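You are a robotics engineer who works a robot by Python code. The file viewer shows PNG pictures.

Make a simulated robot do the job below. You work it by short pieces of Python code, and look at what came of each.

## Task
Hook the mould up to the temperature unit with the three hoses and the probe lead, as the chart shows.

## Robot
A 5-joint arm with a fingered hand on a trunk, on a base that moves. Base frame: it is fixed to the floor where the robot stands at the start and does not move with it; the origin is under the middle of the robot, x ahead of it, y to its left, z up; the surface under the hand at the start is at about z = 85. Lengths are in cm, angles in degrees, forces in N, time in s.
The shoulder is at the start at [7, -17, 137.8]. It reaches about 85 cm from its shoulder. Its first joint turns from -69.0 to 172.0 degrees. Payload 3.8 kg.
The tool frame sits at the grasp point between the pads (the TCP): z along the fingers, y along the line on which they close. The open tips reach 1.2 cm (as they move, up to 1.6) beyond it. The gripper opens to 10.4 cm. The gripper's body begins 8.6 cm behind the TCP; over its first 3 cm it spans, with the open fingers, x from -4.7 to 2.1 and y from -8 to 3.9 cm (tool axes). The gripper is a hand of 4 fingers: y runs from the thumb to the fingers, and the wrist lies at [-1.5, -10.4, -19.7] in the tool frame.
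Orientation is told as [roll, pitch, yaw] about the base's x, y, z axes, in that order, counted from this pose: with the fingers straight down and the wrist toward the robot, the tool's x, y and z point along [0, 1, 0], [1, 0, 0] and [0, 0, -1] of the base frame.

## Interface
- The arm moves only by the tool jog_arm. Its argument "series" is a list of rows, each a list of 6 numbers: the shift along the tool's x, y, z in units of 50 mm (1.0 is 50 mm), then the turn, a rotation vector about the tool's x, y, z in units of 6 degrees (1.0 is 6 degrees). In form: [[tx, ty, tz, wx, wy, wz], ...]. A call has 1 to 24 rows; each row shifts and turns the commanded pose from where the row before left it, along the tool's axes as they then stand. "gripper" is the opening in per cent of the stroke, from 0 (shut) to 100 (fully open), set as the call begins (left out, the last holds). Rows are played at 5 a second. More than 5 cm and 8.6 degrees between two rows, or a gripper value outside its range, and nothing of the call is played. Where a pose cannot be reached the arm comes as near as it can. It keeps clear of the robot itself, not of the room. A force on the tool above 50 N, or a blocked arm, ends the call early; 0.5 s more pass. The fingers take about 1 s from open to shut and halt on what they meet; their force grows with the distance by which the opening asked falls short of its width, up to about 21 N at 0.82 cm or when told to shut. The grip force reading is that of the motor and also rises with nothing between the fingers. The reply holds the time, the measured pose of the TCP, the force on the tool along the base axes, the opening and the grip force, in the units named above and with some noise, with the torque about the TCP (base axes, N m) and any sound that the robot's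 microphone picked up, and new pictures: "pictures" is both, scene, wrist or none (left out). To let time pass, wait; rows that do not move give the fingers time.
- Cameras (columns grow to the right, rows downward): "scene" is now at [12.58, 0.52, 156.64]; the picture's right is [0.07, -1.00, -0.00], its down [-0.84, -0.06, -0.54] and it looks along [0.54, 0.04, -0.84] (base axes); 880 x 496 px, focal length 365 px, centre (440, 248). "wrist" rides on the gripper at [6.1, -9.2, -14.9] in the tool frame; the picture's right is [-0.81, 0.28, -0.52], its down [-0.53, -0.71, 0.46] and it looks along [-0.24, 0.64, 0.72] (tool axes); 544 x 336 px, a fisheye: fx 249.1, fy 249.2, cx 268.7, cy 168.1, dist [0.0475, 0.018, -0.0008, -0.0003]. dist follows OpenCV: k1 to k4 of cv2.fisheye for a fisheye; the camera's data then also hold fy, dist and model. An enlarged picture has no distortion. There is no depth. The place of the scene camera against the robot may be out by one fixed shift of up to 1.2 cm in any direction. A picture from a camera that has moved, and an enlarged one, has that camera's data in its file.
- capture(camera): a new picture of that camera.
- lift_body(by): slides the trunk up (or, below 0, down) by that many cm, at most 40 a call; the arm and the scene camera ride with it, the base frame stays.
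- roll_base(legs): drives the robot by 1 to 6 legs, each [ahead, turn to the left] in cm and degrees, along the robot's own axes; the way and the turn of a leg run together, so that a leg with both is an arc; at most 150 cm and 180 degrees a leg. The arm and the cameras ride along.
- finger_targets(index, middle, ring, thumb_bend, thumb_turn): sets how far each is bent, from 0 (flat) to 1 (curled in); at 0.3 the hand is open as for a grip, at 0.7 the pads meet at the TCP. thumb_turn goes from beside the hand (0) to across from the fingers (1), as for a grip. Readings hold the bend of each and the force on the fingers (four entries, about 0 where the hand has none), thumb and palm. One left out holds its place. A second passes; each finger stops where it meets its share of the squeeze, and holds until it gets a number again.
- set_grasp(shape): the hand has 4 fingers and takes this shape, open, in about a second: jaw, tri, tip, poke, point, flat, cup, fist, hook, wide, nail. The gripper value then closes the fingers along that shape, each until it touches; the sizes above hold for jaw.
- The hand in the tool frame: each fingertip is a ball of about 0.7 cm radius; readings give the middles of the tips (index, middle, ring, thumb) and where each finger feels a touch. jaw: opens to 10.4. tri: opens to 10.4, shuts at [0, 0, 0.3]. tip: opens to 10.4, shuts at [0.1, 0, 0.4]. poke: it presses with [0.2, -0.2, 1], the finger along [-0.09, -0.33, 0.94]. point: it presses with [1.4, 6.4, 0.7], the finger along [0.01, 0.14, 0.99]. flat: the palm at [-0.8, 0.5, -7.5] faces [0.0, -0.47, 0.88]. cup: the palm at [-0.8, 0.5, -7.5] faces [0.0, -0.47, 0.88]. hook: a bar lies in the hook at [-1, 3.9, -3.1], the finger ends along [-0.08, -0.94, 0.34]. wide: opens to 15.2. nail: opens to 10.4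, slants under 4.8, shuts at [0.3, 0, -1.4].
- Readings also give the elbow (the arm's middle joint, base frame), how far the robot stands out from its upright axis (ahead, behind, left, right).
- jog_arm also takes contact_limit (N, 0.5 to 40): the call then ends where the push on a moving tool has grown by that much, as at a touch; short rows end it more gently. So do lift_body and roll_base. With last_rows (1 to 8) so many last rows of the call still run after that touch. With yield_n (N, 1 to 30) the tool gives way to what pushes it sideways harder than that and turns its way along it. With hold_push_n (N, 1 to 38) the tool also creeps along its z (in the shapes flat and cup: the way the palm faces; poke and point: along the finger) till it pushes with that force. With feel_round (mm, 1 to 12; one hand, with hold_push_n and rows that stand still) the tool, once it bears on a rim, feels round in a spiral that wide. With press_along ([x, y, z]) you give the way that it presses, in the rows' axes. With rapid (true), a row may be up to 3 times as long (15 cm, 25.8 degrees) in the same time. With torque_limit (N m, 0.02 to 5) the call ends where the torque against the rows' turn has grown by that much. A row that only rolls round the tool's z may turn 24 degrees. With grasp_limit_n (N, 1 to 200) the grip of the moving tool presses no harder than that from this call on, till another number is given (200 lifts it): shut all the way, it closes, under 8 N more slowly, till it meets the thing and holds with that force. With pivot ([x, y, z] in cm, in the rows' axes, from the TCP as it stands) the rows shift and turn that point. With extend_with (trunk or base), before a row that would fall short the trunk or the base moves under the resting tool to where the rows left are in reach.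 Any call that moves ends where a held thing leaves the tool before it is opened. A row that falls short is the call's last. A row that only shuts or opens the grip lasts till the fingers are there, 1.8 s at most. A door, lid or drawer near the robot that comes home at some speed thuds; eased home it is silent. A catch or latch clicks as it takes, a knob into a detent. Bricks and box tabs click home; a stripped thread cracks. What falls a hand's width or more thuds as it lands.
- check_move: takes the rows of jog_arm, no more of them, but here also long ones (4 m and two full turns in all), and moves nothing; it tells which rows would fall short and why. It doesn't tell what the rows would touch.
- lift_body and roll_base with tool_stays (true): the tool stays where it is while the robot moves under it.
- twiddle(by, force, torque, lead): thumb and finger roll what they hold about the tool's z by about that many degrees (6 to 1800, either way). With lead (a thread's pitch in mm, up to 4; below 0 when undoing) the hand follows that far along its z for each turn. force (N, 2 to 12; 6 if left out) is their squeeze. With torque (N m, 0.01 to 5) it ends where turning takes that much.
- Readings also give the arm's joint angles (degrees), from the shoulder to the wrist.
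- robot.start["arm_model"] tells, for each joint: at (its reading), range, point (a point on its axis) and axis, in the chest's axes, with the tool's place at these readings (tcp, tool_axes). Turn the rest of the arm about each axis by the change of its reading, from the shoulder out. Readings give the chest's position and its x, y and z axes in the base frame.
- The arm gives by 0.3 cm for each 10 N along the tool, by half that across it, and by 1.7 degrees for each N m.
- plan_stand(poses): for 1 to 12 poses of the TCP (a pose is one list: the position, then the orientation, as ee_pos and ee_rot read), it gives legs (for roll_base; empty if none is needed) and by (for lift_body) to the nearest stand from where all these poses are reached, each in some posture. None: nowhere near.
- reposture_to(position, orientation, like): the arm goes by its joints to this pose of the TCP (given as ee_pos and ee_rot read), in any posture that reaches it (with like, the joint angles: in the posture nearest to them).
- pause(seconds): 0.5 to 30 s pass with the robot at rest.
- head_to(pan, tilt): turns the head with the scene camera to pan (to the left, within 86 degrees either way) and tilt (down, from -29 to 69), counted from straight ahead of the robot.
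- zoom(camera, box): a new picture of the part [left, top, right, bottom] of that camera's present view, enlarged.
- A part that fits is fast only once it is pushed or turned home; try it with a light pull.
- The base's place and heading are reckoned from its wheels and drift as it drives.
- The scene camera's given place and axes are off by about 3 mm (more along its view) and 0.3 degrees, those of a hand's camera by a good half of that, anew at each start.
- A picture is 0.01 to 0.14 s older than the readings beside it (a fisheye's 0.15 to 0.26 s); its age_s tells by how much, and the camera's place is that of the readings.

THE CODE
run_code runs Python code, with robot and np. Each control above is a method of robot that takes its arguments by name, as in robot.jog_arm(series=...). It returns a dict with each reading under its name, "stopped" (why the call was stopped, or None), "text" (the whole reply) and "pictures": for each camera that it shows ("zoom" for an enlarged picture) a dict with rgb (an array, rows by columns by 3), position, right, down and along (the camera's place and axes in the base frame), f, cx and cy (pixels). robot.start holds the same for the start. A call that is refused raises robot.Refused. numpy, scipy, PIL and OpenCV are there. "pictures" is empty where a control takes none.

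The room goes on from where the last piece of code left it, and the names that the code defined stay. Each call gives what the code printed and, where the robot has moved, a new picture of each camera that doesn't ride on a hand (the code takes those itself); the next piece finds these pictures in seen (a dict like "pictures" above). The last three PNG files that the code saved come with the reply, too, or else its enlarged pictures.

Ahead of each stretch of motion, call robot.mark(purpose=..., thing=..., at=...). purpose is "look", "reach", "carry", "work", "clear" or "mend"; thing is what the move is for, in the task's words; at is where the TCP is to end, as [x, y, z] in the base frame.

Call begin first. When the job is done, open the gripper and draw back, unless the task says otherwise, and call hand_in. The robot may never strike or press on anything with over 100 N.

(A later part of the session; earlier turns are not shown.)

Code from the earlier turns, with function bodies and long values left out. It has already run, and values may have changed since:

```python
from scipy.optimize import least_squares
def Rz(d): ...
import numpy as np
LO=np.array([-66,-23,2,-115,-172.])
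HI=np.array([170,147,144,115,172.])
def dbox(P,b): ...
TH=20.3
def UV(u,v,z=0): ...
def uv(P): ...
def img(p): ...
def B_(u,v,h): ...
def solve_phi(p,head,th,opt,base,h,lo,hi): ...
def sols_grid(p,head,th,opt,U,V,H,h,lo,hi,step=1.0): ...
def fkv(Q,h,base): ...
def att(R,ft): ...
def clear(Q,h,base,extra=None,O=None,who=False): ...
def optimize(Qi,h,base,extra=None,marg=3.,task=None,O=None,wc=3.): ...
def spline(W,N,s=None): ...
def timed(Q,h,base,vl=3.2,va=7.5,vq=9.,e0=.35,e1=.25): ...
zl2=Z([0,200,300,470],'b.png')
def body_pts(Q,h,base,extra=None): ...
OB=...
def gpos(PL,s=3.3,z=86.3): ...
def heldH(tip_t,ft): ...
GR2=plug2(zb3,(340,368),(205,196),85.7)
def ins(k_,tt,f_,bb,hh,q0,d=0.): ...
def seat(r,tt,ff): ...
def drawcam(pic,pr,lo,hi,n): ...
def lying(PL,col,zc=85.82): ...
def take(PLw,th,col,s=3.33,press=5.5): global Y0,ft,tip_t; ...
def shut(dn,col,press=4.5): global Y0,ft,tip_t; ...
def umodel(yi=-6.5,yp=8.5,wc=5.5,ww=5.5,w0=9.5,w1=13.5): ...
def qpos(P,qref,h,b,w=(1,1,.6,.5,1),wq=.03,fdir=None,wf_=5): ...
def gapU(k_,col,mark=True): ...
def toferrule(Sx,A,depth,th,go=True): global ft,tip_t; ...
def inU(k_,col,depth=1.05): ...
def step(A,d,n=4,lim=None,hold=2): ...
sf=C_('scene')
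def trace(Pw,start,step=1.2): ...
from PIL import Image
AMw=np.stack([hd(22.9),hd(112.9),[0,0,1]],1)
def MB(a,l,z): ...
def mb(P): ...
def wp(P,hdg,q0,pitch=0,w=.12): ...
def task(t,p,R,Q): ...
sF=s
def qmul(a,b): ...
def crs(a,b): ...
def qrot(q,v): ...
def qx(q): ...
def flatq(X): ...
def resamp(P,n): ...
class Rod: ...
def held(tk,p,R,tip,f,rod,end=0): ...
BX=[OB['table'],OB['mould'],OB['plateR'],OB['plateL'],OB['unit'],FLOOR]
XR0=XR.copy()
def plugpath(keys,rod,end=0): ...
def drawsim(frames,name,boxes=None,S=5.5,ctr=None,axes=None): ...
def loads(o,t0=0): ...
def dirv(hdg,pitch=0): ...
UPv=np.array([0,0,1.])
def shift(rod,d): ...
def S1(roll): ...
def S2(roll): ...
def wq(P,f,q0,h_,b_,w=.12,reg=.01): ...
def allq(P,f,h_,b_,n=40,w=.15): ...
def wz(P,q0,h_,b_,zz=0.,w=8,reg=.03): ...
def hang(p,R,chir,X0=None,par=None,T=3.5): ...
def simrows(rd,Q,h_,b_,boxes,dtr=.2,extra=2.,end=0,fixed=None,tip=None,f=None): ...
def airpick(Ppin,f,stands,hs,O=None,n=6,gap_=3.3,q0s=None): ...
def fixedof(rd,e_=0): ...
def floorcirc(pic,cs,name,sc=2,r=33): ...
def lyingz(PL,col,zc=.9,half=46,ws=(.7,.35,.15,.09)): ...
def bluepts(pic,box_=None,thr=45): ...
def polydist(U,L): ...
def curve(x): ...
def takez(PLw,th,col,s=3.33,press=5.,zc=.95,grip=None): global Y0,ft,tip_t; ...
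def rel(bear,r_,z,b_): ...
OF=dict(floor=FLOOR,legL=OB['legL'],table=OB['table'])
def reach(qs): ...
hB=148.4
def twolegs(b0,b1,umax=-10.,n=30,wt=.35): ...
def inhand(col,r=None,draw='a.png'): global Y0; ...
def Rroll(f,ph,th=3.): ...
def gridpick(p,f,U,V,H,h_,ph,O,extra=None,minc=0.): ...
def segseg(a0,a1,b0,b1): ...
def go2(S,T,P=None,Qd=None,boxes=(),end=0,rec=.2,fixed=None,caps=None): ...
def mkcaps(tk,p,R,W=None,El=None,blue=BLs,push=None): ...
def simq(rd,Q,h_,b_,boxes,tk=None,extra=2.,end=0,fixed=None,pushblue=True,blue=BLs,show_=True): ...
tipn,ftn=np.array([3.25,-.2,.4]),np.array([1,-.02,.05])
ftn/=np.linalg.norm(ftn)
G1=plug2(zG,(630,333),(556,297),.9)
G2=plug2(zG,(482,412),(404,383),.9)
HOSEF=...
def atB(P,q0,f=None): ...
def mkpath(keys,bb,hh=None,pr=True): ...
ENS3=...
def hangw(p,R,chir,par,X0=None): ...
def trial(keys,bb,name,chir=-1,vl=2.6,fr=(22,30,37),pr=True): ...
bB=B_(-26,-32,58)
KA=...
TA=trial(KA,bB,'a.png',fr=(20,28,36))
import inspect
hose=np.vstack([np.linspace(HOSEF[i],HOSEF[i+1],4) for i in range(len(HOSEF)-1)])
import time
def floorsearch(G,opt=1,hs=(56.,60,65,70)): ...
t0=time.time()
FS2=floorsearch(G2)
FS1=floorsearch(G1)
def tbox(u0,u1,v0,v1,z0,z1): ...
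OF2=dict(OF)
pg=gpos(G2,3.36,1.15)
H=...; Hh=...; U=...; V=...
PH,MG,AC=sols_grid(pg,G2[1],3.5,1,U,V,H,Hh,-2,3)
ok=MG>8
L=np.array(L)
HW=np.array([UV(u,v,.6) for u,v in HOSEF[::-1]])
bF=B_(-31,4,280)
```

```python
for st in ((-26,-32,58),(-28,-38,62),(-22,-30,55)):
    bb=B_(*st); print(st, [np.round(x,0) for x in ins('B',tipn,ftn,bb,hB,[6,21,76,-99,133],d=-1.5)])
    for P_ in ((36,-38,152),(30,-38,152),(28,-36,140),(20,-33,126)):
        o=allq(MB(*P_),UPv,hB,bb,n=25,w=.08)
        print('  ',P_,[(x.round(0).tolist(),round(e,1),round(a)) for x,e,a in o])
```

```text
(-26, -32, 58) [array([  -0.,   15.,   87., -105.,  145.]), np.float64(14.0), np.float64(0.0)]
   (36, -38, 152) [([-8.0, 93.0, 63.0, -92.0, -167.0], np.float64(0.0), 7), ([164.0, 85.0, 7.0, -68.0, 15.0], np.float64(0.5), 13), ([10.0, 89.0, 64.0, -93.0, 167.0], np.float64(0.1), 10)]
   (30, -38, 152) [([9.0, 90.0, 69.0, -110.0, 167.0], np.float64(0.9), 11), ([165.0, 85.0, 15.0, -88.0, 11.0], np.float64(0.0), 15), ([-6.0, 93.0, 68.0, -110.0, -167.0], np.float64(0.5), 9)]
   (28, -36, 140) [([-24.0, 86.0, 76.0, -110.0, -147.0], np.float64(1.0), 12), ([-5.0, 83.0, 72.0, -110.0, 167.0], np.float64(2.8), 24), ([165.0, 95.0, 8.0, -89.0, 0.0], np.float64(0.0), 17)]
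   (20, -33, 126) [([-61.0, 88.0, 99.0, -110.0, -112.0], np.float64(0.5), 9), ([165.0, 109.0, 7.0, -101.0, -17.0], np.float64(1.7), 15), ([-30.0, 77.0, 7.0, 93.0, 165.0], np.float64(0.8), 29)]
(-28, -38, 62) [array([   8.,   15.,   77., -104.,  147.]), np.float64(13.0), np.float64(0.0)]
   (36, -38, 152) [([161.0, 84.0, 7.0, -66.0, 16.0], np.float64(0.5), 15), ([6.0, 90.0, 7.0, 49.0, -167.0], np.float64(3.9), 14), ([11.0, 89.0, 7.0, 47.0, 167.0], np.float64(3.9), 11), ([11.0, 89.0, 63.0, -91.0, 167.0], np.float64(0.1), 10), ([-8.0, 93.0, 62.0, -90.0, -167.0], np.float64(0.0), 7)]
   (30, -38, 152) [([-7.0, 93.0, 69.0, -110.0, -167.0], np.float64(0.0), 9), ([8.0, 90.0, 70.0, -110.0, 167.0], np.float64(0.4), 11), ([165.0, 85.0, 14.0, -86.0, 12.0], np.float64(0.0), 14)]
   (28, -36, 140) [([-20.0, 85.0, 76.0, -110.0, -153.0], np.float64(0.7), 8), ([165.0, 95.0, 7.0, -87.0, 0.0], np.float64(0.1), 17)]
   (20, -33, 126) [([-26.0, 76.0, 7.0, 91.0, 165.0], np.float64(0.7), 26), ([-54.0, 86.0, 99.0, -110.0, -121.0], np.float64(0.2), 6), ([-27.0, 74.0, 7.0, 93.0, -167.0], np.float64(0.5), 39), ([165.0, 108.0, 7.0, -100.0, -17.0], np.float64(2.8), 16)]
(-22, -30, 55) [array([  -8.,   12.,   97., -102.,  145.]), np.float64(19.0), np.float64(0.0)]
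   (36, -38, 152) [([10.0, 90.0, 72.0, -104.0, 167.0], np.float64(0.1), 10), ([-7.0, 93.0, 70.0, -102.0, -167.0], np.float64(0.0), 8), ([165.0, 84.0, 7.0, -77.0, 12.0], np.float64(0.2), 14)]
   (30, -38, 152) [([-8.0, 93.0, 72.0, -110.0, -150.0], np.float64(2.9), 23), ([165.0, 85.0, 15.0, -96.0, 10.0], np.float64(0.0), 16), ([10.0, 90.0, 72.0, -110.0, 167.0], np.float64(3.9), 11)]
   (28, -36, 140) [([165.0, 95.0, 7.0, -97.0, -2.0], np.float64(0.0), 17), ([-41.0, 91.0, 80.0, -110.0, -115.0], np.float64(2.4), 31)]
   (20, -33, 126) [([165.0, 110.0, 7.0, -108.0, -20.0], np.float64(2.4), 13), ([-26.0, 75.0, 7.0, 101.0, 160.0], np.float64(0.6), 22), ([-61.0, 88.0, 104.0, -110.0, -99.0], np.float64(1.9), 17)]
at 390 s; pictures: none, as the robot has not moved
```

```python
Qd_=TA[0]; print(bB,uv(bB),bB[2]-TH); M_=TA[3]
p,R,k=fkv(Qd_,hB,bB)
for i in range(0,len(Qd_),2): print(i,Qd_[i].round(0),mb(p[i]).round(0),att(R[i],ftn),'z',(R[i][:,2]@AMw).round(1),'My',M_[max(i-1,0),:,1].mean().round(1),'Mz',M_[max(i-1,0),:,2].mean().round(1))
o=TA[2]; drawsim([o[i] for i in (10,22,30,37)]+[o[-1]],'a.png',ctr=(10,-22,95),S=4.5)
```

```text
[-13.28 -39.03  78.3 ] [-26. -32.] 58.0
0 [ 22.  90.   7.  38. 167.] [ 41. -40. 157.] [-146.5   76.4  -29.5] z [0.7 0.7 0.2] My -0.6 Mz 0.6
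2 [ 20.  90.   7.  38. 159.] [ 41. -40. 156.] [174.   74.8 -62.6] z [0.7 0.7 0.1] My -0.3 Mz 1.1
4 [ 16.  90.   8.  38. 147.] [ 41. -39. 154.] [143.6  64.1 -68.4] z [ 0.7  0.7 -0.1] My 0.5 Mz 1.8
6 [ 12.  90.   8.  38. 136.] [ 42. -39. 152.] [132.5  50.5 -62.1] z [ 0.7  0.6 -0.2] My 1.1 Mz 2.4
8 [  8.  91.   9.  38. 124.] [ 42. -38. 151.] [127.7  36.2 -58.2] z [ 0.7  0.5 -0.4] My 1.7 Mz 3.0
10 [  4.  91.   9.  38. 112.] [ 42. -38. 149.] [125.7  21.7 -55.5] z [ 0.8  0.4 -0.5] My 2.3 Mz 3.5
12 [ -0.  92.  10.  39. 101.] [ 42. -38. 147.] [125.6   7.2 -53.2] z [ 0.8  0.3 -0.6] My 2.8 Mz 3.8
14 [-5. 92. 10. 41. 90.] [ 42. -38. 145.] [127.4  -7.2 -50.3] z [ 0.8  0.2 -0.6] My 3.3 Mz 4.0
16 [-12.  92.  10.  43.  81.] [ 42. -39. 143.] [132.2 -20.8 -45.8] z [ 0.7  0.  -0.7] My 3.8 Mz 3.9
18 [-20.  93.   8.  50.  75.] [ 40. -38. 140.] [143.1 -30.4 -36.2] z [ 0.7 -0.  -0.7] My 4.3 Mz 3.1
20 [-30.  93.   5.  62.  82.] [ 36. -38. 137.] [153.7 -24.  -24.9] z [ 0.5  0.  -0.9] My 3.4 Mz 1.4
22 [-37.  93.   2.  73.  94.] [ 32. -37. 135.] [155.8 -10.6 -17.9] z [ 0.3  0.1 -0.9] My 3.3 Mz 1.1
24 [-42.  93.   1.  82. 107.] [ 28. -36. 133.] [153.7   2.6 -11.2] z [ 0.1  0.2 -1. ] My 3.4 Mz 0.7
26 [-47.  92.   0.  89. 119.] [ 25. -36. 132.] [148.8  14.7  -3.2] z [-0.1  0.3 -1. ] My 3.2 Mz 0.1
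28 [-51.  91.   1.  96. 130.] [ 21. -35. 131.] [141.   25.1   7.4] z [-0.3  0.4 -0.9] My 2.9 Mz -0.7
30 [-55.  89.   4. 101. 139.] [ 18. -35. 129.] [130.9  33.4  21.2] z [-0.5  0.4 -0.8] My 2.3 Mz -1.3
32 [-57.  87.  12. 102. 142.] [ 14. -34. 126.] [125.   38.8  32.7] z [-0.6  0.5 -0.6] My 1.6 Mz -1.6
34 [-59.  84.  21.  99. 138.] [ 11. -33. 121.] [126.7  42.8  36.2] z [-0.7  0.4 -0.6] My 1.3 Mz -1.6
36 [-60.  82.  31.  93. 132.] [  8. -32. 117.] [132.2  46.2  34.7] z [-0.7  0.4 -0.5] My 1.0 Mz -1.4
38 [-60.  80.  41.  87. 125.] [  6. -30. 114.] [140.   48.5  30.1] z [-0.7  0.4 -0.5] My 0.7 Mz -0.9
40 [-61.  78.  51.  78. 118.] [  3. -27. 110.] [148.3  49.2  24.1] z [-0.7  0.4 -0.6] My 0.0 Mz -0.7
42 [-62.  77.  61.  68. 112.] [  0. -24. 107.] [154.9  47.9  19. ] z [-0.7  0.3 -0.6] My -0.3 Mz -0.5
44 [-63.  77.  72.  55. 107.] [ -3. -21. 104.] [158.4  44.4  16.5] z [-0.7  0.3 -0.7] My -0.3 Mz -0.3
46 [-65.  78.  85.  38. 105.] [ -6. -18. 101.] [158.1  37.9  17. ] z [-0.6  0.2 -0.7] My -0.2 Mz -0.2
48 [-67.  78.  96.  18. 104.] [ -8. -16.  99.] [154.7  29.2  18.8] z [-0.6  0.2 -0.8] My -0.0 Mz -0.5
50 [-68.  78. 105.  -2. 105.] [ -9. -16.  97.] [149.6  19.3  19.2] z [-0.5  0.1 -0.9] My 0.2 Mz -0.6
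52 [-67.  75. 113. -22. 104.] [ -8. -17.  97.] [142.7   9.3  17. ] z [-0.4  0.  -0.9] My 0.5 Mz -0.7
54 [-62.  65. 118. -42. 100.] [ -8. -18.  96.] [132.6   0.8  12.4] z [-0.2 -0.  -1. ] My 1.1 Mz -1.2
56 [-51.  46. 120. -57.  89.] [-10. -16.  95.] [120.7  -0.6  10.3] z [-0.2  0.  -1. ] My 1.3 Mz -1.9
58 [-42.  32. 119. -65.  84.] [-12. -11.  93.] [111.5   1.7  12.8] z [-0.2  0.1 -1. ] My 1.0 Mz -1.9
60 [-32.  23. 116. -74.  85.] [-13.  -6.  92.] [100.2   3.3  17.3] z [-0.3  0.2 -0.9] My 0.7 Mz -2.1
62 [-23.  16. 113. -84.  92.] [-13.  -2.  92.] [85.9  2.5 22. ] z [-0.3  0.2 -0.9] My 0.4 Mz -2.4
64 [-16.  13. 108. -92. 103.] [-12.   1.  92.] [71.4  0.4 24.4] z [-0.3  0.3 -0.9] My 0.3 Mz -2.5
66 [-11.  12. 103. -97. 116.] [-11.   3.  91.] [56.6 -0.6 24.3] z [-0.2  0.4 -0.9] My 0.3 Mz -2.6
68 [ -6.  12.  98. -99. 129.] [-9.  4. 91.] [41.8 -0.2 23.4] z [-0.1  0.4 -0.9] My 0.3 Mz -2.8
70 [  -2.   12.   92. -102.  141.] [-7.  3. 90.] [28.6 -0.1 19.9] z [ 0.   0.3 -0.9] My 0.5 Mz -2.1
72 [  -1.   15.   88. -104.  145.] [-5.  1. 90.] [24.  -0.1 14.9] z [ 0.   0.3 -1. ] My 0.6 Mz -1.3
at 390 s; pictures: a.png
```

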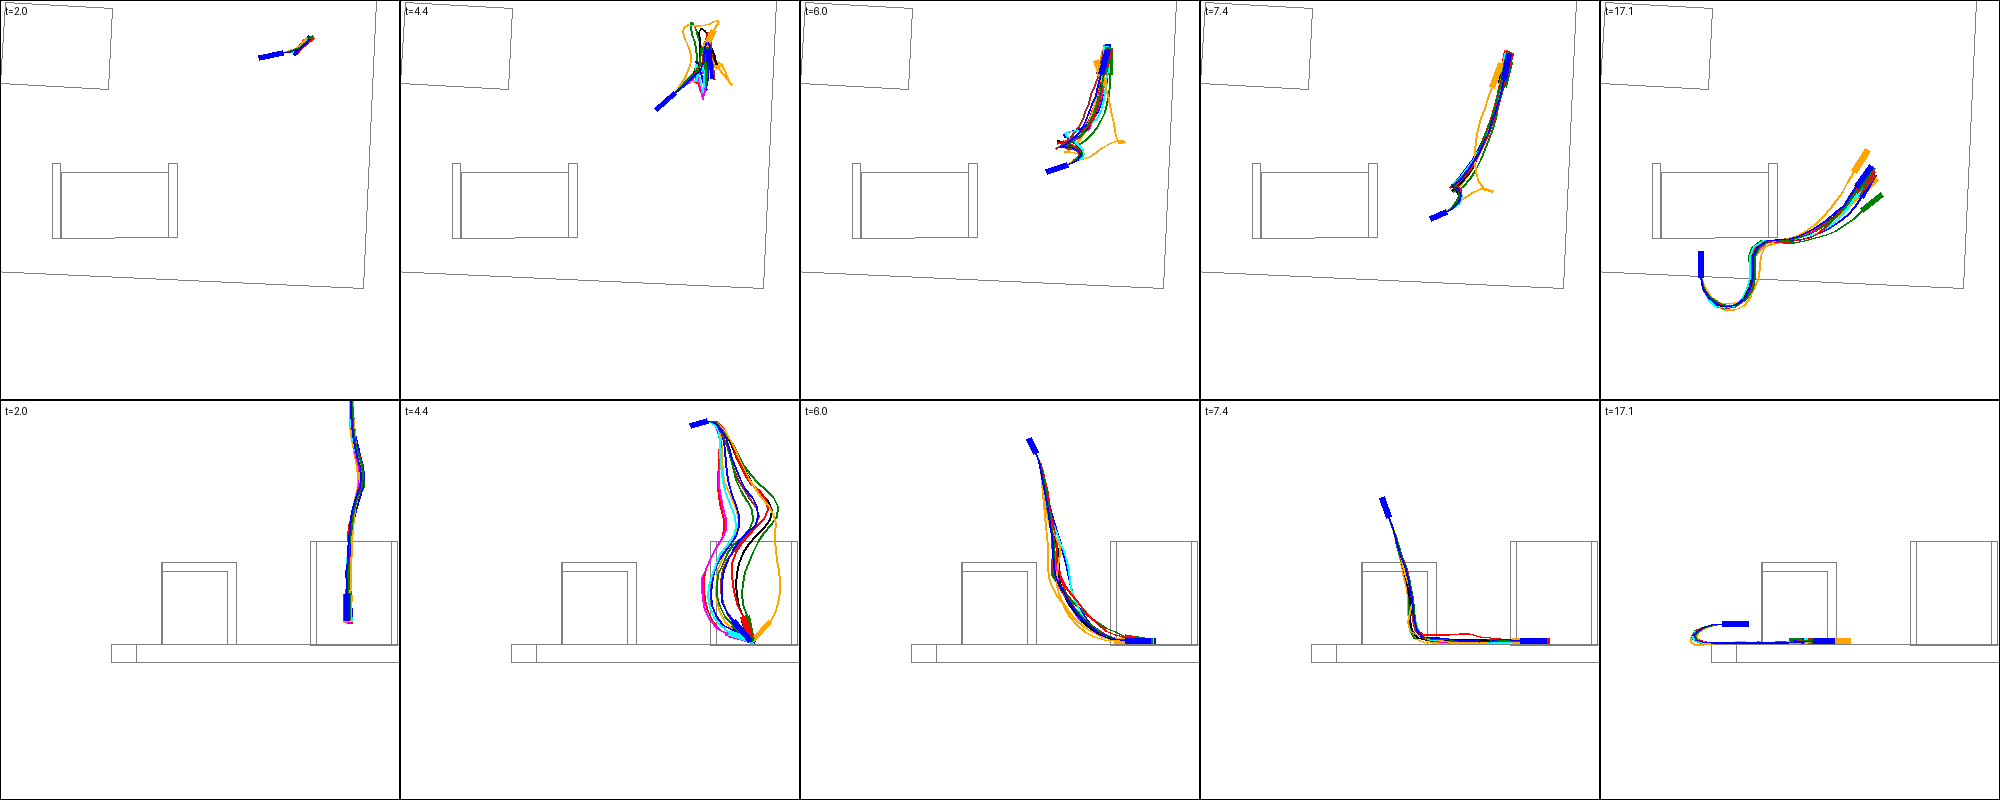

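```python
def mest(p,R,z0=85.):
    f=R@ftn; Wt=np.where(p[...,2]>z0+58,.76,np.clip(.0078*(p[...,2]-z0+6)+.29*np.clip((p[...,2]-z0-50)/8,0,1),0,.76)); al=np.arccos(np.clip(f[...,2],-1,1)); ax=np.cross(f,UPv); ax/=np.linalg.norm(ax,axis=-1,keepdims=True)+1e-9
    Mg=2*np.sqrt(7.5*Wt)*np.sin(al/2)*np.clip((p[...,2]-z0)/25,0,1)+Wt*2.6*np.sin(al); return Mg*np.einsum('...i,...i->...',ax,R[...,:,1]),Mg*np.einsum('...i,...i->...',ax,R[...,:,2])
def laypath(bb,WP,Qi,N=36,hh=None,wm=4.,q3min=34,verbose=True):
    """WP: mould point, weight, direction (or None), weight"""
    hh=hh or hB; qe,ph,_=ins('B',tipn,ftn,bb,hh,[6,21,76,-99,133],d=-1.5); idx=np.round(np.array([w[0] for w in WP])*(N-1)).astype(int); Wq=np.array([1,1,.8,.6,.45]); ex=heldH(tipn,ftn); Ox={k:v for k,v in OB.items() if k in('table','mould','plateR','plateL','unit','carton','strap','blue3','wall')}
    def f(x):
        Q=np.vstack([x.reshape(-1,5),qe]); P,r_,p,R=body_pts(Q,hh,bb,ex); D=np.stack([dbox(P,b)-r_ for b in Ox.values()],-1).min(-1); my,mz=mest(p,R)
        r=[.5*(np.diff(Q,2,axis=0)*Wq).ravel(),.05*(np.diff(Q,axis=0)*Wq).ravel(),1.2*np.diff(p,2,axis=0).ravel(),wm*np.maximum(np.abs(my)-1.0,0),.7*np.maximum(np.abs(mz)-2,0),2*np.maximum(3-D[:-4],0).ravel(),.5*np.maximum(Q[:,2]-128,0)]
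        for i,(t,Pm,w,d,wd) in zip(idx,WP):
            r.append(np.array(w)*(mb(p[i])-Pm))
            if d is not None: r.append(wd*57.3*(R[i]@ftn-d))
        return np.concatenate(r)
    Qi=spline(list(Qi)+[qe],N)[:-1]; lo=np.tile(LO+5,N-1); hi=np.tile(HI-5,N-1); lo[2::5]=q3min
    r=least_squares(f,np.clip(Qi.ravel(),lo+.1,hi-.1),bounds=(lo,hi),max_nfev=60); Q=np.vstack([r.x.reshape(-1,5),qe])
    if verbose:
        p,R,k=fkv(Q,hh,bb); my,mz=mest(p,R); print('cost',round(r.cost,1),'phi',ph)
        for i in range(0,N,2): print(i,Q[i].round(0),mb(p[i]).round(0),att(R[i],ftn),'z',(R[i][:,2]@AMw).round(1),'My %.1f Mz %.1f'%(my[i],mz[i]))
    return Q
WP=[(0,[34,-38,153],[.4,.4,1],None,0),(.1,[32,-38,143],[.4,.4,.5],None,0),(.28,[18,-34,126],[.2,.2,.2],None,0),(.45,[2,-26,109],[.3,.3,.3],dirv(150,45),.02),(.58,[-8,-18,96.5],[.6,.6,.6],dirv(135,15),.06),(.7,[-12.5,-8,92.5],[1,1,1.5],dirv(105),.1),(.81,[-12,1.5,91.5],[1.5,1.5,2],dirv(68),.12),(.9,[-7.8,4,90.5],[2,2,3],dirv(35),.15)]
low=[[-36,26,118,-71,84],[-16,13,108,-92,103],[-4,12,95,-100,135]]
t0=time.time(); QL1=laypath(bB,WP,[[10,89,64,-93,167],[-5,83,72,-105,167],[-25,65,95,-95,140],[-40,45,110,-75,105]]+low); print(time.time()-t0)
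QL2=laypath(bB,WP,[[10,89,36,50,167],[-10,85,36,60,167],[-35,80,36,80,150],[-58,78,54,70,116],[-58,62,119,-45,99]]+low)
```

```text
cost 29.0 phi 13.6
0 [ -13.   97.   64. -100.  167.] [ 34. -38. 153.] [ 69.1  64.9 -70.9] z [ 0.8 -0.6 -0. ] My 0.3 Mz 1.9
2 [ -16.   93.   66. -103.  167.] [ 33. -38. 148.] [ 62.   61.8 -68.6] z [ 0.8 -0.6 -0.1] My 0.5 Mz 2.0
4 [ -19.   89.   68. -106.  167.] [ 32. -39. 142.] [ 55.5  57.6 -65.5] z [ 0.8 -0.6 -0.1] My 0.8 Mz 2.2
6 [ -22.   83.   71. -108.  167.] [ 29. -40. 135.] [ 49.5  52.2 -61.3] z [ 0.7 -0.6 -0.2] My 0.8 Mz 1.7
8 [ -26.   77.   76. -110.  167.] [ 26. -40. 127.] [ 44.3  45.8 -55.4] z [ 0.7 -0.6 -0.3] My 1.0 Mz 1.6
10 [ -29.   69.   82. -110.  167.] [ 21. -39. 118.] [ 40.   39.1 -47.1] z [ 0.7 -0.6 -0.5] My 1.3 Mz 1.4
12 [ -33.   61.   90. -107.  167.] [ 15. -37. 110.] [ 37.5  32.3 -35.6] z [ 0.6 -0.5 -0.7] My 1.5 Mz 1.1
14 [ -37.   55.   99. -101.  162.] [  9. -33. 103.] [ 40.3  22.3 -24.1] z [ 0.5 -0.3 -0.8] My 1.3 Mz 0.6
16 [-41.  51. 108. -95. 145.] [  3. -28.  99.] [ 53.8   6.9 -14.5] z [ 0.3 -0.1 -1. ] My 1.2 Mz 0.3
18 [-43.  47. 115. -88. 120.] [ -3. -23.  97.] [76.2 -5.8 -3.3] z [ 0.  -0.1 -1. ] My 1.1 Mz 0.1
20 [-42.  41. 119. -80.  97.] [ -8. -18.  95.] [98.  -9.   6.9] z [-0.1 -0.1 -1. ] My 0.9 Mz -0.1
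22 [-39.  32. 120. -77.  85.] [-11. -13.  94.] [106.   -5.3  12.4] z [-0.2 -0.  -1. ] My 0.8 Mz -0.2
24 [-33.  24. 117. -78.  84.] [-12.  -8.  93.] [101.5  -0.5  16.4] z [-0.3  0.1 -1. ] My 0.6 Mz -0.2
26 [-25.  18. 114. -82.  92.] [-13.  -3.  92.] [87.6  3.3 21. ] z [-0.3  0.2 -0.9] My 0.5 Mz -0.2
28 [-18.  13. 109. -88. 106.] [-12.   1.  91.] [69.4  4.1 25.3] z [-0.2  0.4 -0.9] My 0.5 Mz -0.2
30 [-11.  12. 103. -93. 121.] [-10.   4.  91.] [51.8  2.9 26.4] z [-0.1  0.4 -0.9] My 0.5 Mz -0.2
32 [ -5.  12.  97. -98. 134.] [-8.  4. 91.] [37.2  1.3 23.7] z [-0.   0.4 -0.9] My 0.4 Mz -0.2
34 [  -2.   14.   90. -103.  142.] [-6.  1. 90.] [27.2  0.2 17.4] z [ 0.   0.3 -1. ] My 0.4 Mz -0.1
11.667305946350098
cost 53.6 phi 13.6
0 [  23.   87.   66. -102.  167.] [ 33. -39. 153.] [-51.4  72.9  49.4] z [ 0.9 -0.5 -0.2] My 0.9 Mz -0.9
2 [ 16.  84.  60. -88. 167.] [ 38. -38. 148.] [-21.6  75.6  26.3] z [ 0.9 -0.4 -0.2] My 1.0 Mz -0.4
4 [  8.  81.  54. -70. 167.] [ 42. -38. 141.] [13.4 74.2  2.2] z [ 1.  -0.2 -0.2] My 1.1 Mz 0.0
6 [ -0.  78.  46. -42. 167.] [ 45. -36. 132.] [40.2 69.6 -6.2] z [ 0.9  0.1 -0.3] My 1.0 Mz 0.2
8 [-10.  75.  38. -10. 167.] [ 43. -33. 124.] [57.3 64.2 -0. ] z [ 0.8  0.5 -0.4] My 1.1 Mz 0.0
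10 [-20.  72.  34.  20. 167.] [ 37. -30. 117.] [67.1 58.6 14.7] z [ 0.5  0.8 -0.5] My 1.2 Mz -0.3
12 [-32.  71.  36.  42. 165.] [ 27. -27. 111.] [74.4 52.4 30.2] z [ 0.1  0.9 -0.5] My 1.1 Mz -0.6
14 [-44.  69.  45.  53. 155.] [ 16. -26. 107.] [88.5 47.2 37.7] z [-0.3  0.8 -0.5] My 0.9 Mz -0.7
16 [-54.  68.  58.  52. 140.] [  5. -24. 103.] [105.   45.6  38.1] z [-0.5  0.7 -0.5] My 0.8 Mz -0.6
18 [-59.  64.  74.  40. 124.] [ -3. -22.  99.] [120.4  43.3  30. ] z [-0.6  0.6 -0.6] My 0.7 Mz -0.4
20 [-60.  58.  90.  17. 109.] [ -9. -18.  95.] [129.5  36.4  19.2] z [-0.5  0.5 -0.7] My 0.6 Mz -0.2
22 [-55.  46. 104. -10.  99.] [-11. -13.  93.] [124.6  27.8  13.7] z [-0.3  0.4 -0.8] My 0.5 Mz -0.1
24 [-46.  33. 113. -38.  95.] [-12.  -8.  92.] [108.8  21.4  15.1] z [-0.2  0.4 -0.9] My 0.5 Mz -0.1
26 [-34.  21. 115. -62. 100.] [-13.  -3.  92.] [88.3 16.8 21.5] z [-0.2  0.4 -0.9] My 0.5 Mz -0.2
28 [-22.  14. 111. -79. 110.] [-12.   1.  91.] [68.6 10.6 27. ] z [-0.2  0.5 -0.9] My 0.5 Mz -0.2
30 [-13.  12. 104. -90. 123.] [-10.   4.  91.] [51.4  5.1 27.7] z [-0.1  0.5 -0.9] My 0.5 Mz -0.2
32 [ -6.  12.  97. -97. 134.] [-8.  4. 91.] [37.2  1.8 24. ] z [-0.   0.4 -0.9] My 0.4 Mz -0.2
34 [  -2.   14.   91. -103.  142.] [-6.  1. 90.] [27.2  0.2 17.4] z [ 0.   0.3 -1. ] My 0.4 Mz -0.1
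at 390 s; pictures: none, as the robot has not moved
```

```python
def trialQ(Q,bb,name,chir=-1,vl=2.6,par=None,hh=None):
    hh=hh or hB; Qd=timed(Q,hh,bb,vl=vl,va=7.5,vq=10,e1=.2); n=len(Qd); p,R,_=fkv(Qd[0],hh,bb)
    rd,o,M=simq(hangw(p,R,chir,ENS3 if par is None else par),Qd,hh,bb,BX+[OB['pC']],extra=2.5); print(n); drawsim([o[int(n*x)] for x in (.25,.45,.62,.8)]+[o[-1]],name,ctr=(10,-22,97),S=4.5); return Qd,rd,o,M
t0=time.time(); TL1=trialQ(QL1,bB,'a.png'); TL2=trialQ(QL2,bB,'b.png'); print(time.time()-t0)
```

```text
pitch min [ 0.1  0.3  0.4  0.3  0.2  0.   0.3  0.3 -0.   0.1 -0.1 -0. ] max [1.9 1.8 2.  2.  1.7 1.9 1.9 1.7 1.9 1.9 1.9 1.6] last [0.6 1.6 1.6 1.9 1.5 0.7 1.8 1.6 0.6 0.6 0.6 0.6] | yaw max [2.  2.2 2.4 2.5 2.1 2.7 2.7 2.3 3.1 2.7 2.8 3.1] last [-1.  -1.2 -1.6 -1.3 -1.1 -1.4 -1.5 -1.2 -1.7 -1.3 -1.4 -1.5]
  other plug [((13, -35, 86), -6, 0), ((12, -31, 86), -15, 0), ((7, -30, 86), -7, 0), ((13, -31, 86), -25, 0), ((14, -31, 86), -20, 0), ((14, -34, 86), -13, 0), ((13, -31, 86), -15, 0), ((14, -30, 86), -34, 0), ((13, -34, 86), -14, 0), ((16, -35, 86), -12, 0), ((14, -34, 86), -3, 0), ((14, -34, 86), -6, 0)]
52
  pitch min [ 0.2 -0.1  0.1  0.1  0.  -0.  -0.   0.  -0.6 -0.3 -0.4 -0.9] max [1.6 1.6 2.1 2.2 1.8 2.3 2.3 2.1 2.8 2.2 2.4 2.5] last [0.6 0.8 0.8 0.7 0.6 0.7 0.7 0.6 0.6 0.6 0.6 0.6] | yaw max [2.  2.4 2.6 2.6 2.3 2.7 2.9 2.3 3.  2.9 2.9 3.3] last [-0.9 -1.4 -1.4 -1.3 -1.1 -1.3 -1.6 -1.2 -1.7 -1.2 -1.4 -1.5]
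  other plug [((10, -37, 86), -17, 0), ((7, -39, 86), -30, 0), ((-2, -41, 86), -49, 0), ((7, -39, 86), -18, 0), ((13, -36, 86), -9, 0), ((12, -35, 86), -20, 0), ((11, -36, 86), -17, 0), ((12, -34, 86), 4, 0), ((13, -34, 86), -14, 0), ((19, -31, 86), 1, 0), ((15, -33, 86), 0, 0), ((16, -31, 86), 3, 0)]
59
49.846150398254395
at 390 s; pictures: a.png, b.png
```

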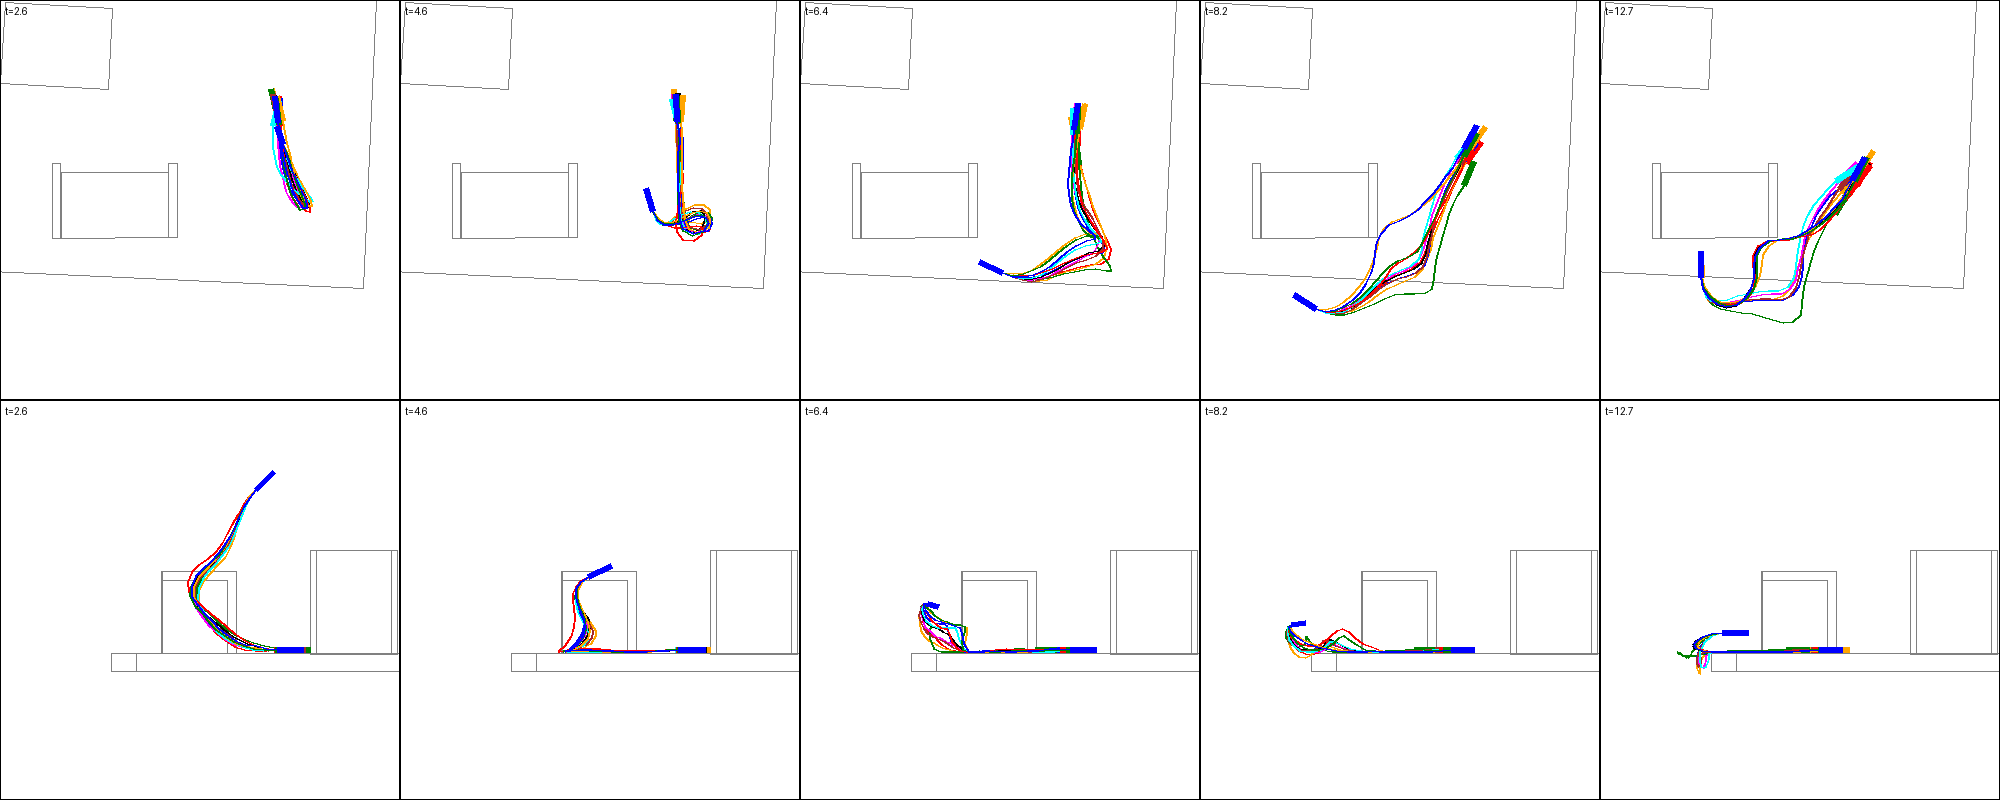

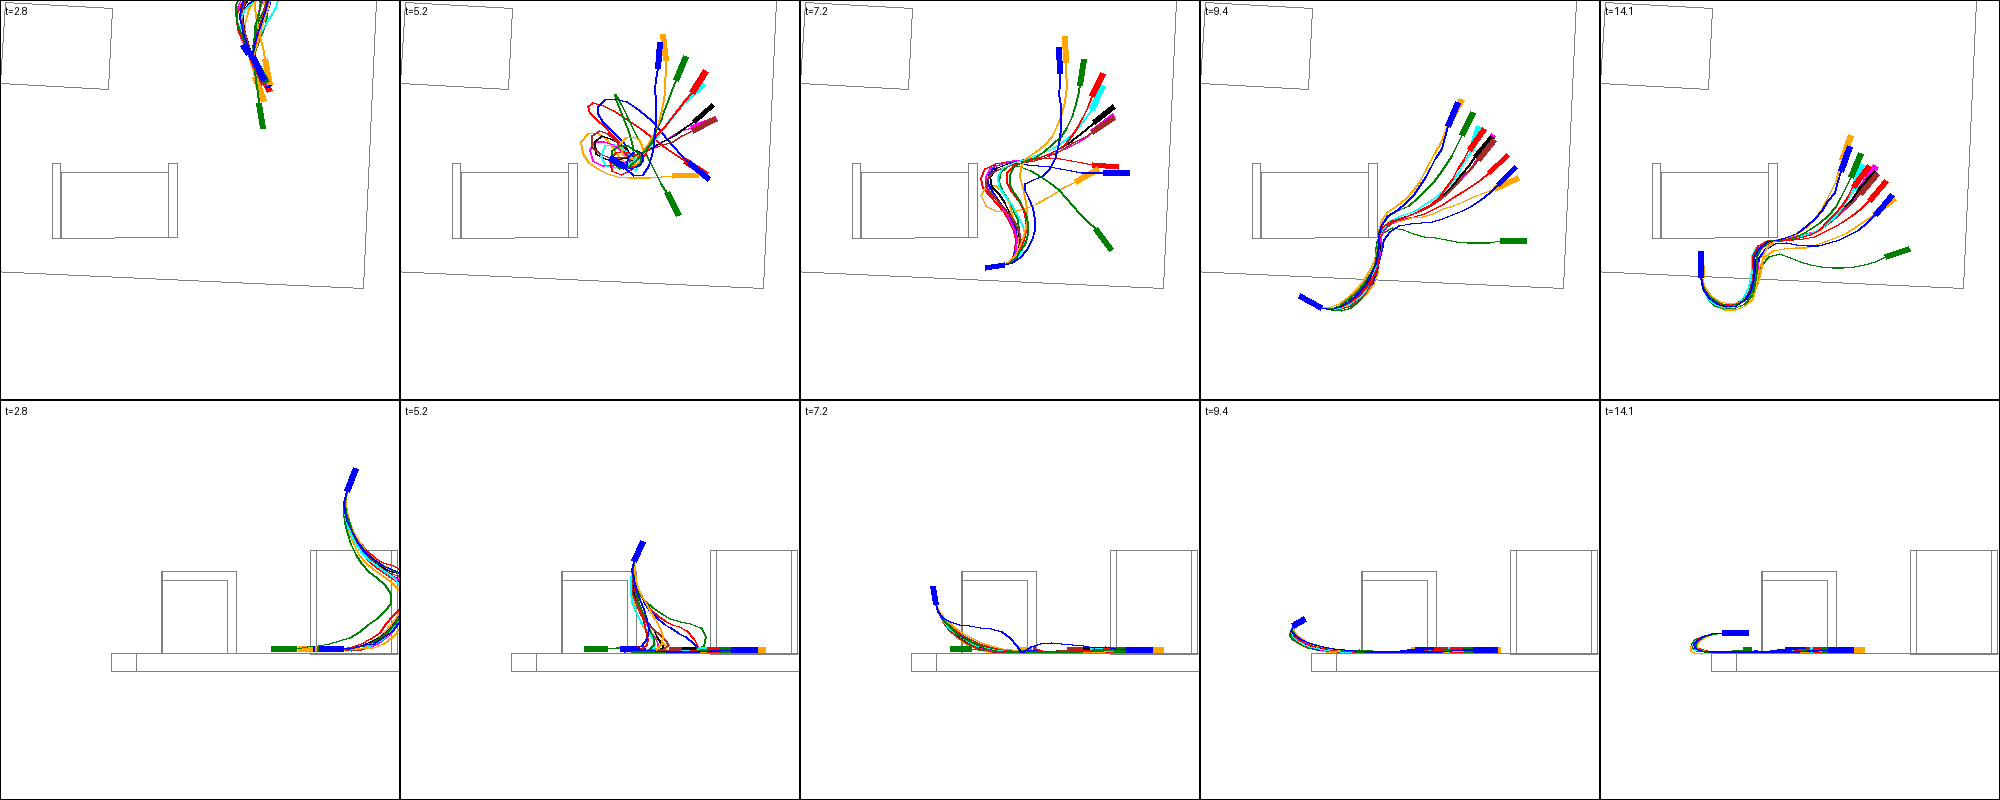

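```python
for q_ in ([10,89,36,50,167],[12,90,36,20,167],[14,95,36,0,167],[14,95,40,-30,167],[14,100,36,30,167],[14,110,36,40,167]):
    p,R,k=fkv(np.array(q_,float),hB,bB); print(q_,mb(p).round(0),att(R,ftn),(R[:,2]@AMw).round(1),np.round(mest(p,R),1))
WPb=[(0,[42,-38,153],[.3,.3,1],None,0),(.1,[40,-36,142],[.3,.3,.5],None,0),(.28,[24,-31,123],[.3,.2,.3],None,0),(.45,[4,-26,107],[.3,.3,.3],dirv(135,45),.02),(.58,[-7,-19,96.5],[.6,.6,.6],dirv(135,25),.06)]+WP[5:]
QL3=laypath(bB,WPb,[[14,97,36,10,167],[-5,88,36,35,167],[-35,80,36,65,160],[-58,74,54,65,125],[-58,55,105,-10,105]]+low)
```

```text
[10, 89, 36, 50, 167] [ 36. -14. 155.] [-165.7   73.8  -67.8] [0. 1. 0.] [0.1 1.2]
[12, 90, 36, 20, 167] [ 44. -23. 157.] [176.6  77.9 -64.2] [0.5 0.8 0.1] [-0.1  0.9]
[14, 95, 36, 0, 167] [ 45. -31. 163.] [168.8  77.3 -58.4] [0.8 0.6 0.1] [-0.3  0.9]
[14, 95, 40, -30, 167] [ 45. -39. 162.] [151.9  83.8 -44.3] [1.  0.2 0.1] [-0.2  0.4]
[14, 100, 36, 30, 167] [ 39. -21. 169.] [-179.2   65.9  -72.5] [0.4 0.9 0.1] [-0.1  1.8]
[14, 110, 36, 40, 167] [ 33. -19. 179.] [179.1  54.6 -74.8] [ 0.3  1.  -0. ] [0.3 2.6]
cost 32.8 phi 13.6
0 [ 10.  90.  36. -23. 167.] [ 47. -39. 153.] [ 94.3  84.1 -39.6] z [ 1.   0.3 -0. ] My 0.2 Mz 0.4
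2 [  4.  87.  35. -10. 167.] [ 48. -34. 147.] [ 89.5  78.6 -32.3] z [ 0.9  0.5 -0.1] My 0.7 Mz 0.5
4 [ -3.  85.  34.   4. 167.] [ 47. -29. 140.] [ 89.1  73.6 -20.8] z [ 0.7  0.6 -0.2] My 1.0 Mz 0.5
6 [-10.  82.  34.  20. 167.] [ 43. -25. 133.] [88.7 69.3 -5.2] z [ 0.5  0.8 -0.3] My 1.0 Mz 0.1
8 [-18.  79.  34.  38. 167.] [ 37. -22. 126.] [87.  65.  13.4] z [ 0.2  0.9 -0.4] My 1.1 Mz -0.2
10 [-28.  77.  35.  53. 166.] [ 28. -22. 120.] [85.  59.6 31.7] z [-0.1  0.9 -0.4] My 1.1 Mz -0.6
12 [-39.  75.  40.  62. 161.] [ 20. -22. 114.] [90.  53.5 40.8] z [-0.3  0.8 -0.4] My 1.0 Mz -0.8
14 [-49.  73.  49.  63. 150.] [ 11. -23. 109.] [100.5  49.2  42. ] z [-0.5  0.7 -0.5] My 1.0 Mz -0.8
16 [-56.  70.  60.  55. 136.] [  4. -24. 104.] [113.1  46.2  37.4] z [-0.6  0.6 -0.5] My 0.8 Mz -0.6
18 [-61.  66.  74.  40. 122.] [ -3. -22.  99.] [124.4  42.1  28.5] z [-0.6  0.5 -0.6] My 0.7 Mz -0.4
20 [-60.  58.  89.  17. 109.] [ -8. -19.  95.] [129.9  35.   18.9] z [-0.5  0.5 -0.7] My 0.6 Mz -0.2
22 [-55.  47. 103. -11. 100.] [-11. -14.  93.] [124.   27.2  13.8] z [-0.3  0.4 -0.8] My 0.5 Mz -0.1
24 [-46.  33. 113. -38.  96.] [-12.  -8.  92.] [108.3  21.4  15.2] z [-0.2  0.4 -0.9] My 0.5 Mz -0.1
26 [-34.  21. 115. -61. 100.] [-13.  -3.  92.] [88.  17.  21.6] z [-0.2  0.4 -0.9] My 0.5 Mz -0.2
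28 [-22.  14. 111. -79. 110.] [-12.   1.  92.] [68.5 10.8 27. ] z [-0.2  0.5 -0.9] My 0.5 Mz -0.2
30 [-13.  12. 104. -90. 123.] [-10.   4.  91.] [51.4  5.2 27.7] z [-0.1  0.5 -0.9] My 0.5 Mz -0.2
32 [ -6.  12.  97. -97. 134.] [-8.  4. 91.] [37.2  1.9 24.1] z [-0.   0.4 -0.9] My 0.4 Mz -0.2
34 [  -2.   14.   91. -103.  142.] [-6.  1. 90.] [27.2  0.2 17.4] z [ 0.   0.3 -1. ] My 0.4 Mz -0.1
at 390 s; pictures: none, as the robot has not moved
```

```python
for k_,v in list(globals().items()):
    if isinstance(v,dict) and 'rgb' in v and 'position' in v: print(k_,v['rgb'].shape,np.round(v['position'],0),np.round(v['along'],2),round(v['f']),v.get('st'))
print(GR2, mb(GR2[0]))
```

```text
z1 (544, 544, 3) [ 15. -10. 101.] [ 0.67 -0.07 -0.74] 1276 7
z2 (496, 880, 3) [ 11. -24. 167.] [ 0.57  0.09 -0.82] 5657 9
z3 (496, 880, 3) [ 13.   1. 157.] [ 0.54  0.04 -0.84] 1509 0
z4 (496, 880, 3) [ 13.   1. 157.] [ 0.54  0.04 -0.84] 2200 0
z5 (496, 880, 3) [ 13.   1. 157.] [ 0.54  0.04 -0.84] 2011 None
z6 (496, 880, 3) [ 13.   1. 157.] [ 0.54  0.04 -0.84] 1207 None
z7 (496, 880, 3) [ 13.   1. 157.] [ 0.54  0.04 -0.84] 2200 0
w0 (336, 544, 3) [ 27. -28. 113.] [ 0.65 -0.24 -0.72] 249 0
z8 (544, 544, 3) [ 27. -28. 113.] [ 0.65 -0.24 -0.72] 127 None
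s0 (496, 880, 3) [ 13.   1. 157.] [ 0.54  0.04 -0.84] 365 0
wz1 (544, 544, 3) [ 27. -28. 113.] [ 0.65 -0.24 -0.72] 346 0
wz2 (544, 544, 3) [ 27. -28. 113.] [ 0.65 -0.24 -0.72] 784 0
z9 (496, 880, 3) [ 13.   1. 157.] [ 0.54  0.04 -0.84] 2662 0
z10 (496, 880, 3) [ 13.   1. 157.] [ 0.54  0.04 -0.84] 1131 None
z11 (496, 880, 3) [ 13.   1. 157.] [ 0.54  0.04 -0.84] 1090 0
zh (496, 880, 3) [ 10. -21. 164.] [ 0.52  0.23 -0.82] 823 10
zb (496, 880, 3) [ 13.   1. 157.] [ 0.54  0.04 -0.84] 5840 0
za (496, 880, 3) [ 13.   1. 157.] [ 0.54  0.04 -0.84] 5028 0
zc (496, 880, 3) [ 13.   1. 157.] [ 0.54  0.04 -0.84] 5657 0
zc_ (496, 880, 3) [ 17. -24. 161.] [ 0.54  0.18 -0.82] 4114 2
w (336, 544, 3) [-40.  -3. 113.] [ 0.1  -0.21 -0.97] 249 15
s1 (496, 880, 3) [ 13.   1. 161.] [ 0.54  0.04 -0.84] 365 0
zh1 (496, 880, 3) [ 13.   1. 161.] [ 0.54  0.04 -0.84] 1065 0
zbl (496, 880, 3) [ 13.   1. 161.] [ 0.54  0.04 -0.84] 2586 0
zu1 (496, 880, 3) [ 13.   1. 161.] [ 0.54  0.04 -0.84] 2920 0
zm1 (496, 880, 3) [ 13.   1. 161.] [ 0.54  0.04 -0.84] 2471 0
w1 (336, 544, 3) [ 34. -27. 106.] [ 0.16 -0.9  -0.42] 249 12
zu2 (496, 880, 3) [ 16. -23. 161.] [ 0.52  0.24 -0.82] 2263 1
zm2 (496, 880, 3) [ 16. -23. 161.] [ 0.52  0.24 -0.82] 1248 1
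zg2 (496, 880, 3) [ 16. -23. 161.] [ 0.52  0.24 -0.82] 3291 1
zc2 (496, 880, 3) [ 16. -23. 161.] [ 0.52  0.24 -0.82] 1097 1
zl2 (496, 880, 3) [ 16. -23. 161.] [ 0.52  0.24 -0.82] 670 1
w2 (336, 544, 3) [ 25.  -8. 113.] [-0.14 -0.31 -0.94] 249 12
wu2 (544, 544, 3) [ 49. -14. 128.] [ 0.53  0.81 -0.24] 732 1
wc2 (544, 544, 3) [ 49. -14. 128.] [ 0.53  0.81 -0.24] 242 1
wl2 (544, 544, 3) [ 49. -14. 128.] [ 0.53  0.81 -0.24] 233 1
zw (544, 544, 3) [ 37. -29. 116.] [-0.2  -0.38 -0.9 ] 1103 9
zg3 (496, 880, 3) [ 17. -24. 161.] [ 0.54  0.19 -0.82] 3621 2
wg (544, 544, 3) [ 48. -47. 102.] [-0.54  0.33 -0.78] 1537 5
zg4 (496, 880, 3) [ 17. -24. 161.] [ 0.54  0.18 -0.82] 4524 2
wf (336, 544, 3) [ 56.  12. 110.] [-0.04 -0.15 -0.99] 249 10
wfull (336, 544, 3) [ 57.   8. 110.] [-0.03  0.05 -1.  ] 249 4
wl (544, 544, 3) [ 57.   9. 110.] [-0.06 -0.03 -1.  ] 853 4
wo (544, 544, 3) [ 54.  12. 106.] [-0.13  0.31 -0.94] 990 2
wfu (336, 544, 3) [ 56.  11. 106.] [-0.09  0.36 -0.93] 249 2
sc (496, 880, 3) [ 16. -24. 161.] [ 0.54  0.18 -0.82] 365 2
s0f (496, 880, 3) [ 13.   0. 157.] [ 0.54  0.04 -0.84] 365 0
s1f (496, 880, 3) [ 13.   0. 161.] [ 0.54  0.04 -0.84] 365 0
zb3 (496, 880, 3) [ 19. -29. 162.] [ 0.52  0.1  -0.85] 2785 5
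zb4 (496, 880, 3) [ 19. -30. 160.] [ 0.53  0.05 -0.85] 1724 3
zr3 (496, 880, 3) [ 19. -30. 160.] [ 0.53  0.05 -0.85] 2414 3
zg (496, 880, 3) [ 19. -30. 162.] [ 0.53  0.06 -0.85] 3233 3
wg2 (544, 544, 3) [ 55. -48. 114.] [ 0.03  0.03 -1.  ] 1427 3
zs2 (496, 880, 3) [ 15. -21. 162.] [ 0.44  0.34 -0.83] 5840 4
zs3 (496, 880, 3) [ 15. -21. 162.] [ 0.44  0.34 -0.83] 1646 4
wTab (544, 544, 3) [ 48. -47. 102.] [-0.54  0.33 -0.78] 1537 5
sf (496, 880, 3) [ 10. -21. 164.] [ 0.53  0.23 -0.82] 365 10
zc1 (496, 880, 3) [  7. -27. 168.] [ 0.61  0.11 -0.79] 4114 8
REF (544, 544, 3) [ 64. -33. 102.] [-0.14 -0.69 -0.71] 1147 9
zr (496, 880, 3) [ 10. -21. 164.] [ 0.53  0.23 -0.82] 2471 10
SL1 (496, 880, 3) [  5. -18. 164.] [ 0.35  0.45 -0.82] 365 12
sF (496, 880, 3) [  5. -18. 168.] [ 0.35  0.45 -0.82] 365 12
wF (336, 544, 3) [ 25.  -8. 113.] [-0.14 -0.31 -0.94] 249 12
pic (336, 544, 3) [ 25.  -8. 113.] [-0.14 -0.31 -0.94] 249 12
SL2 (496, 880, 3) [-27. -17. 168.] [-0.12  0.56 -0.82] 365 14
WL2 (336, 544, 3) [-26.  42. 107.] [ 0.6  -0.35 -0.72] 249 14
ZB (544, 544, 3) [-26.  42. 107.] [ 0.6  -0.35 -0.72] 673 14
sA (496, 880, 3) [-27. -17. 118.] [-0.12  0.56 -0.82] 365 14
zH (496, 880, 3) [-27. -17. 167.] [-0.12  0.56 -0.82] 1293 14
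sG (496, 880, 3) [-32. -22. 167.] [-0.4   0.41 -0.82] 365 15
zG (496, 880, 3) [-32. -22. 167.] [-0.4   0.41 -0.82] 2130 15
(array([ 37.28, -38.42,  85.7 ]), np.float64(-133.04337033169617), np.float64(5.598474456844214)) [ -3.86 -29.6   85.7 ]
at 390 s; pictures: none, as the robot has not moved
```

```python
img(sf).resize((1760,992),Image.BICUBIC).save('a.png'); img(sF).resize((1760,992),Image.BICUBIC).save('b.png'); img(zl2).resize((1760,992),Image.BICUBIC).save('c.png')
```

```text
at 390 s; pictures: a.png, b.png, c.png
```

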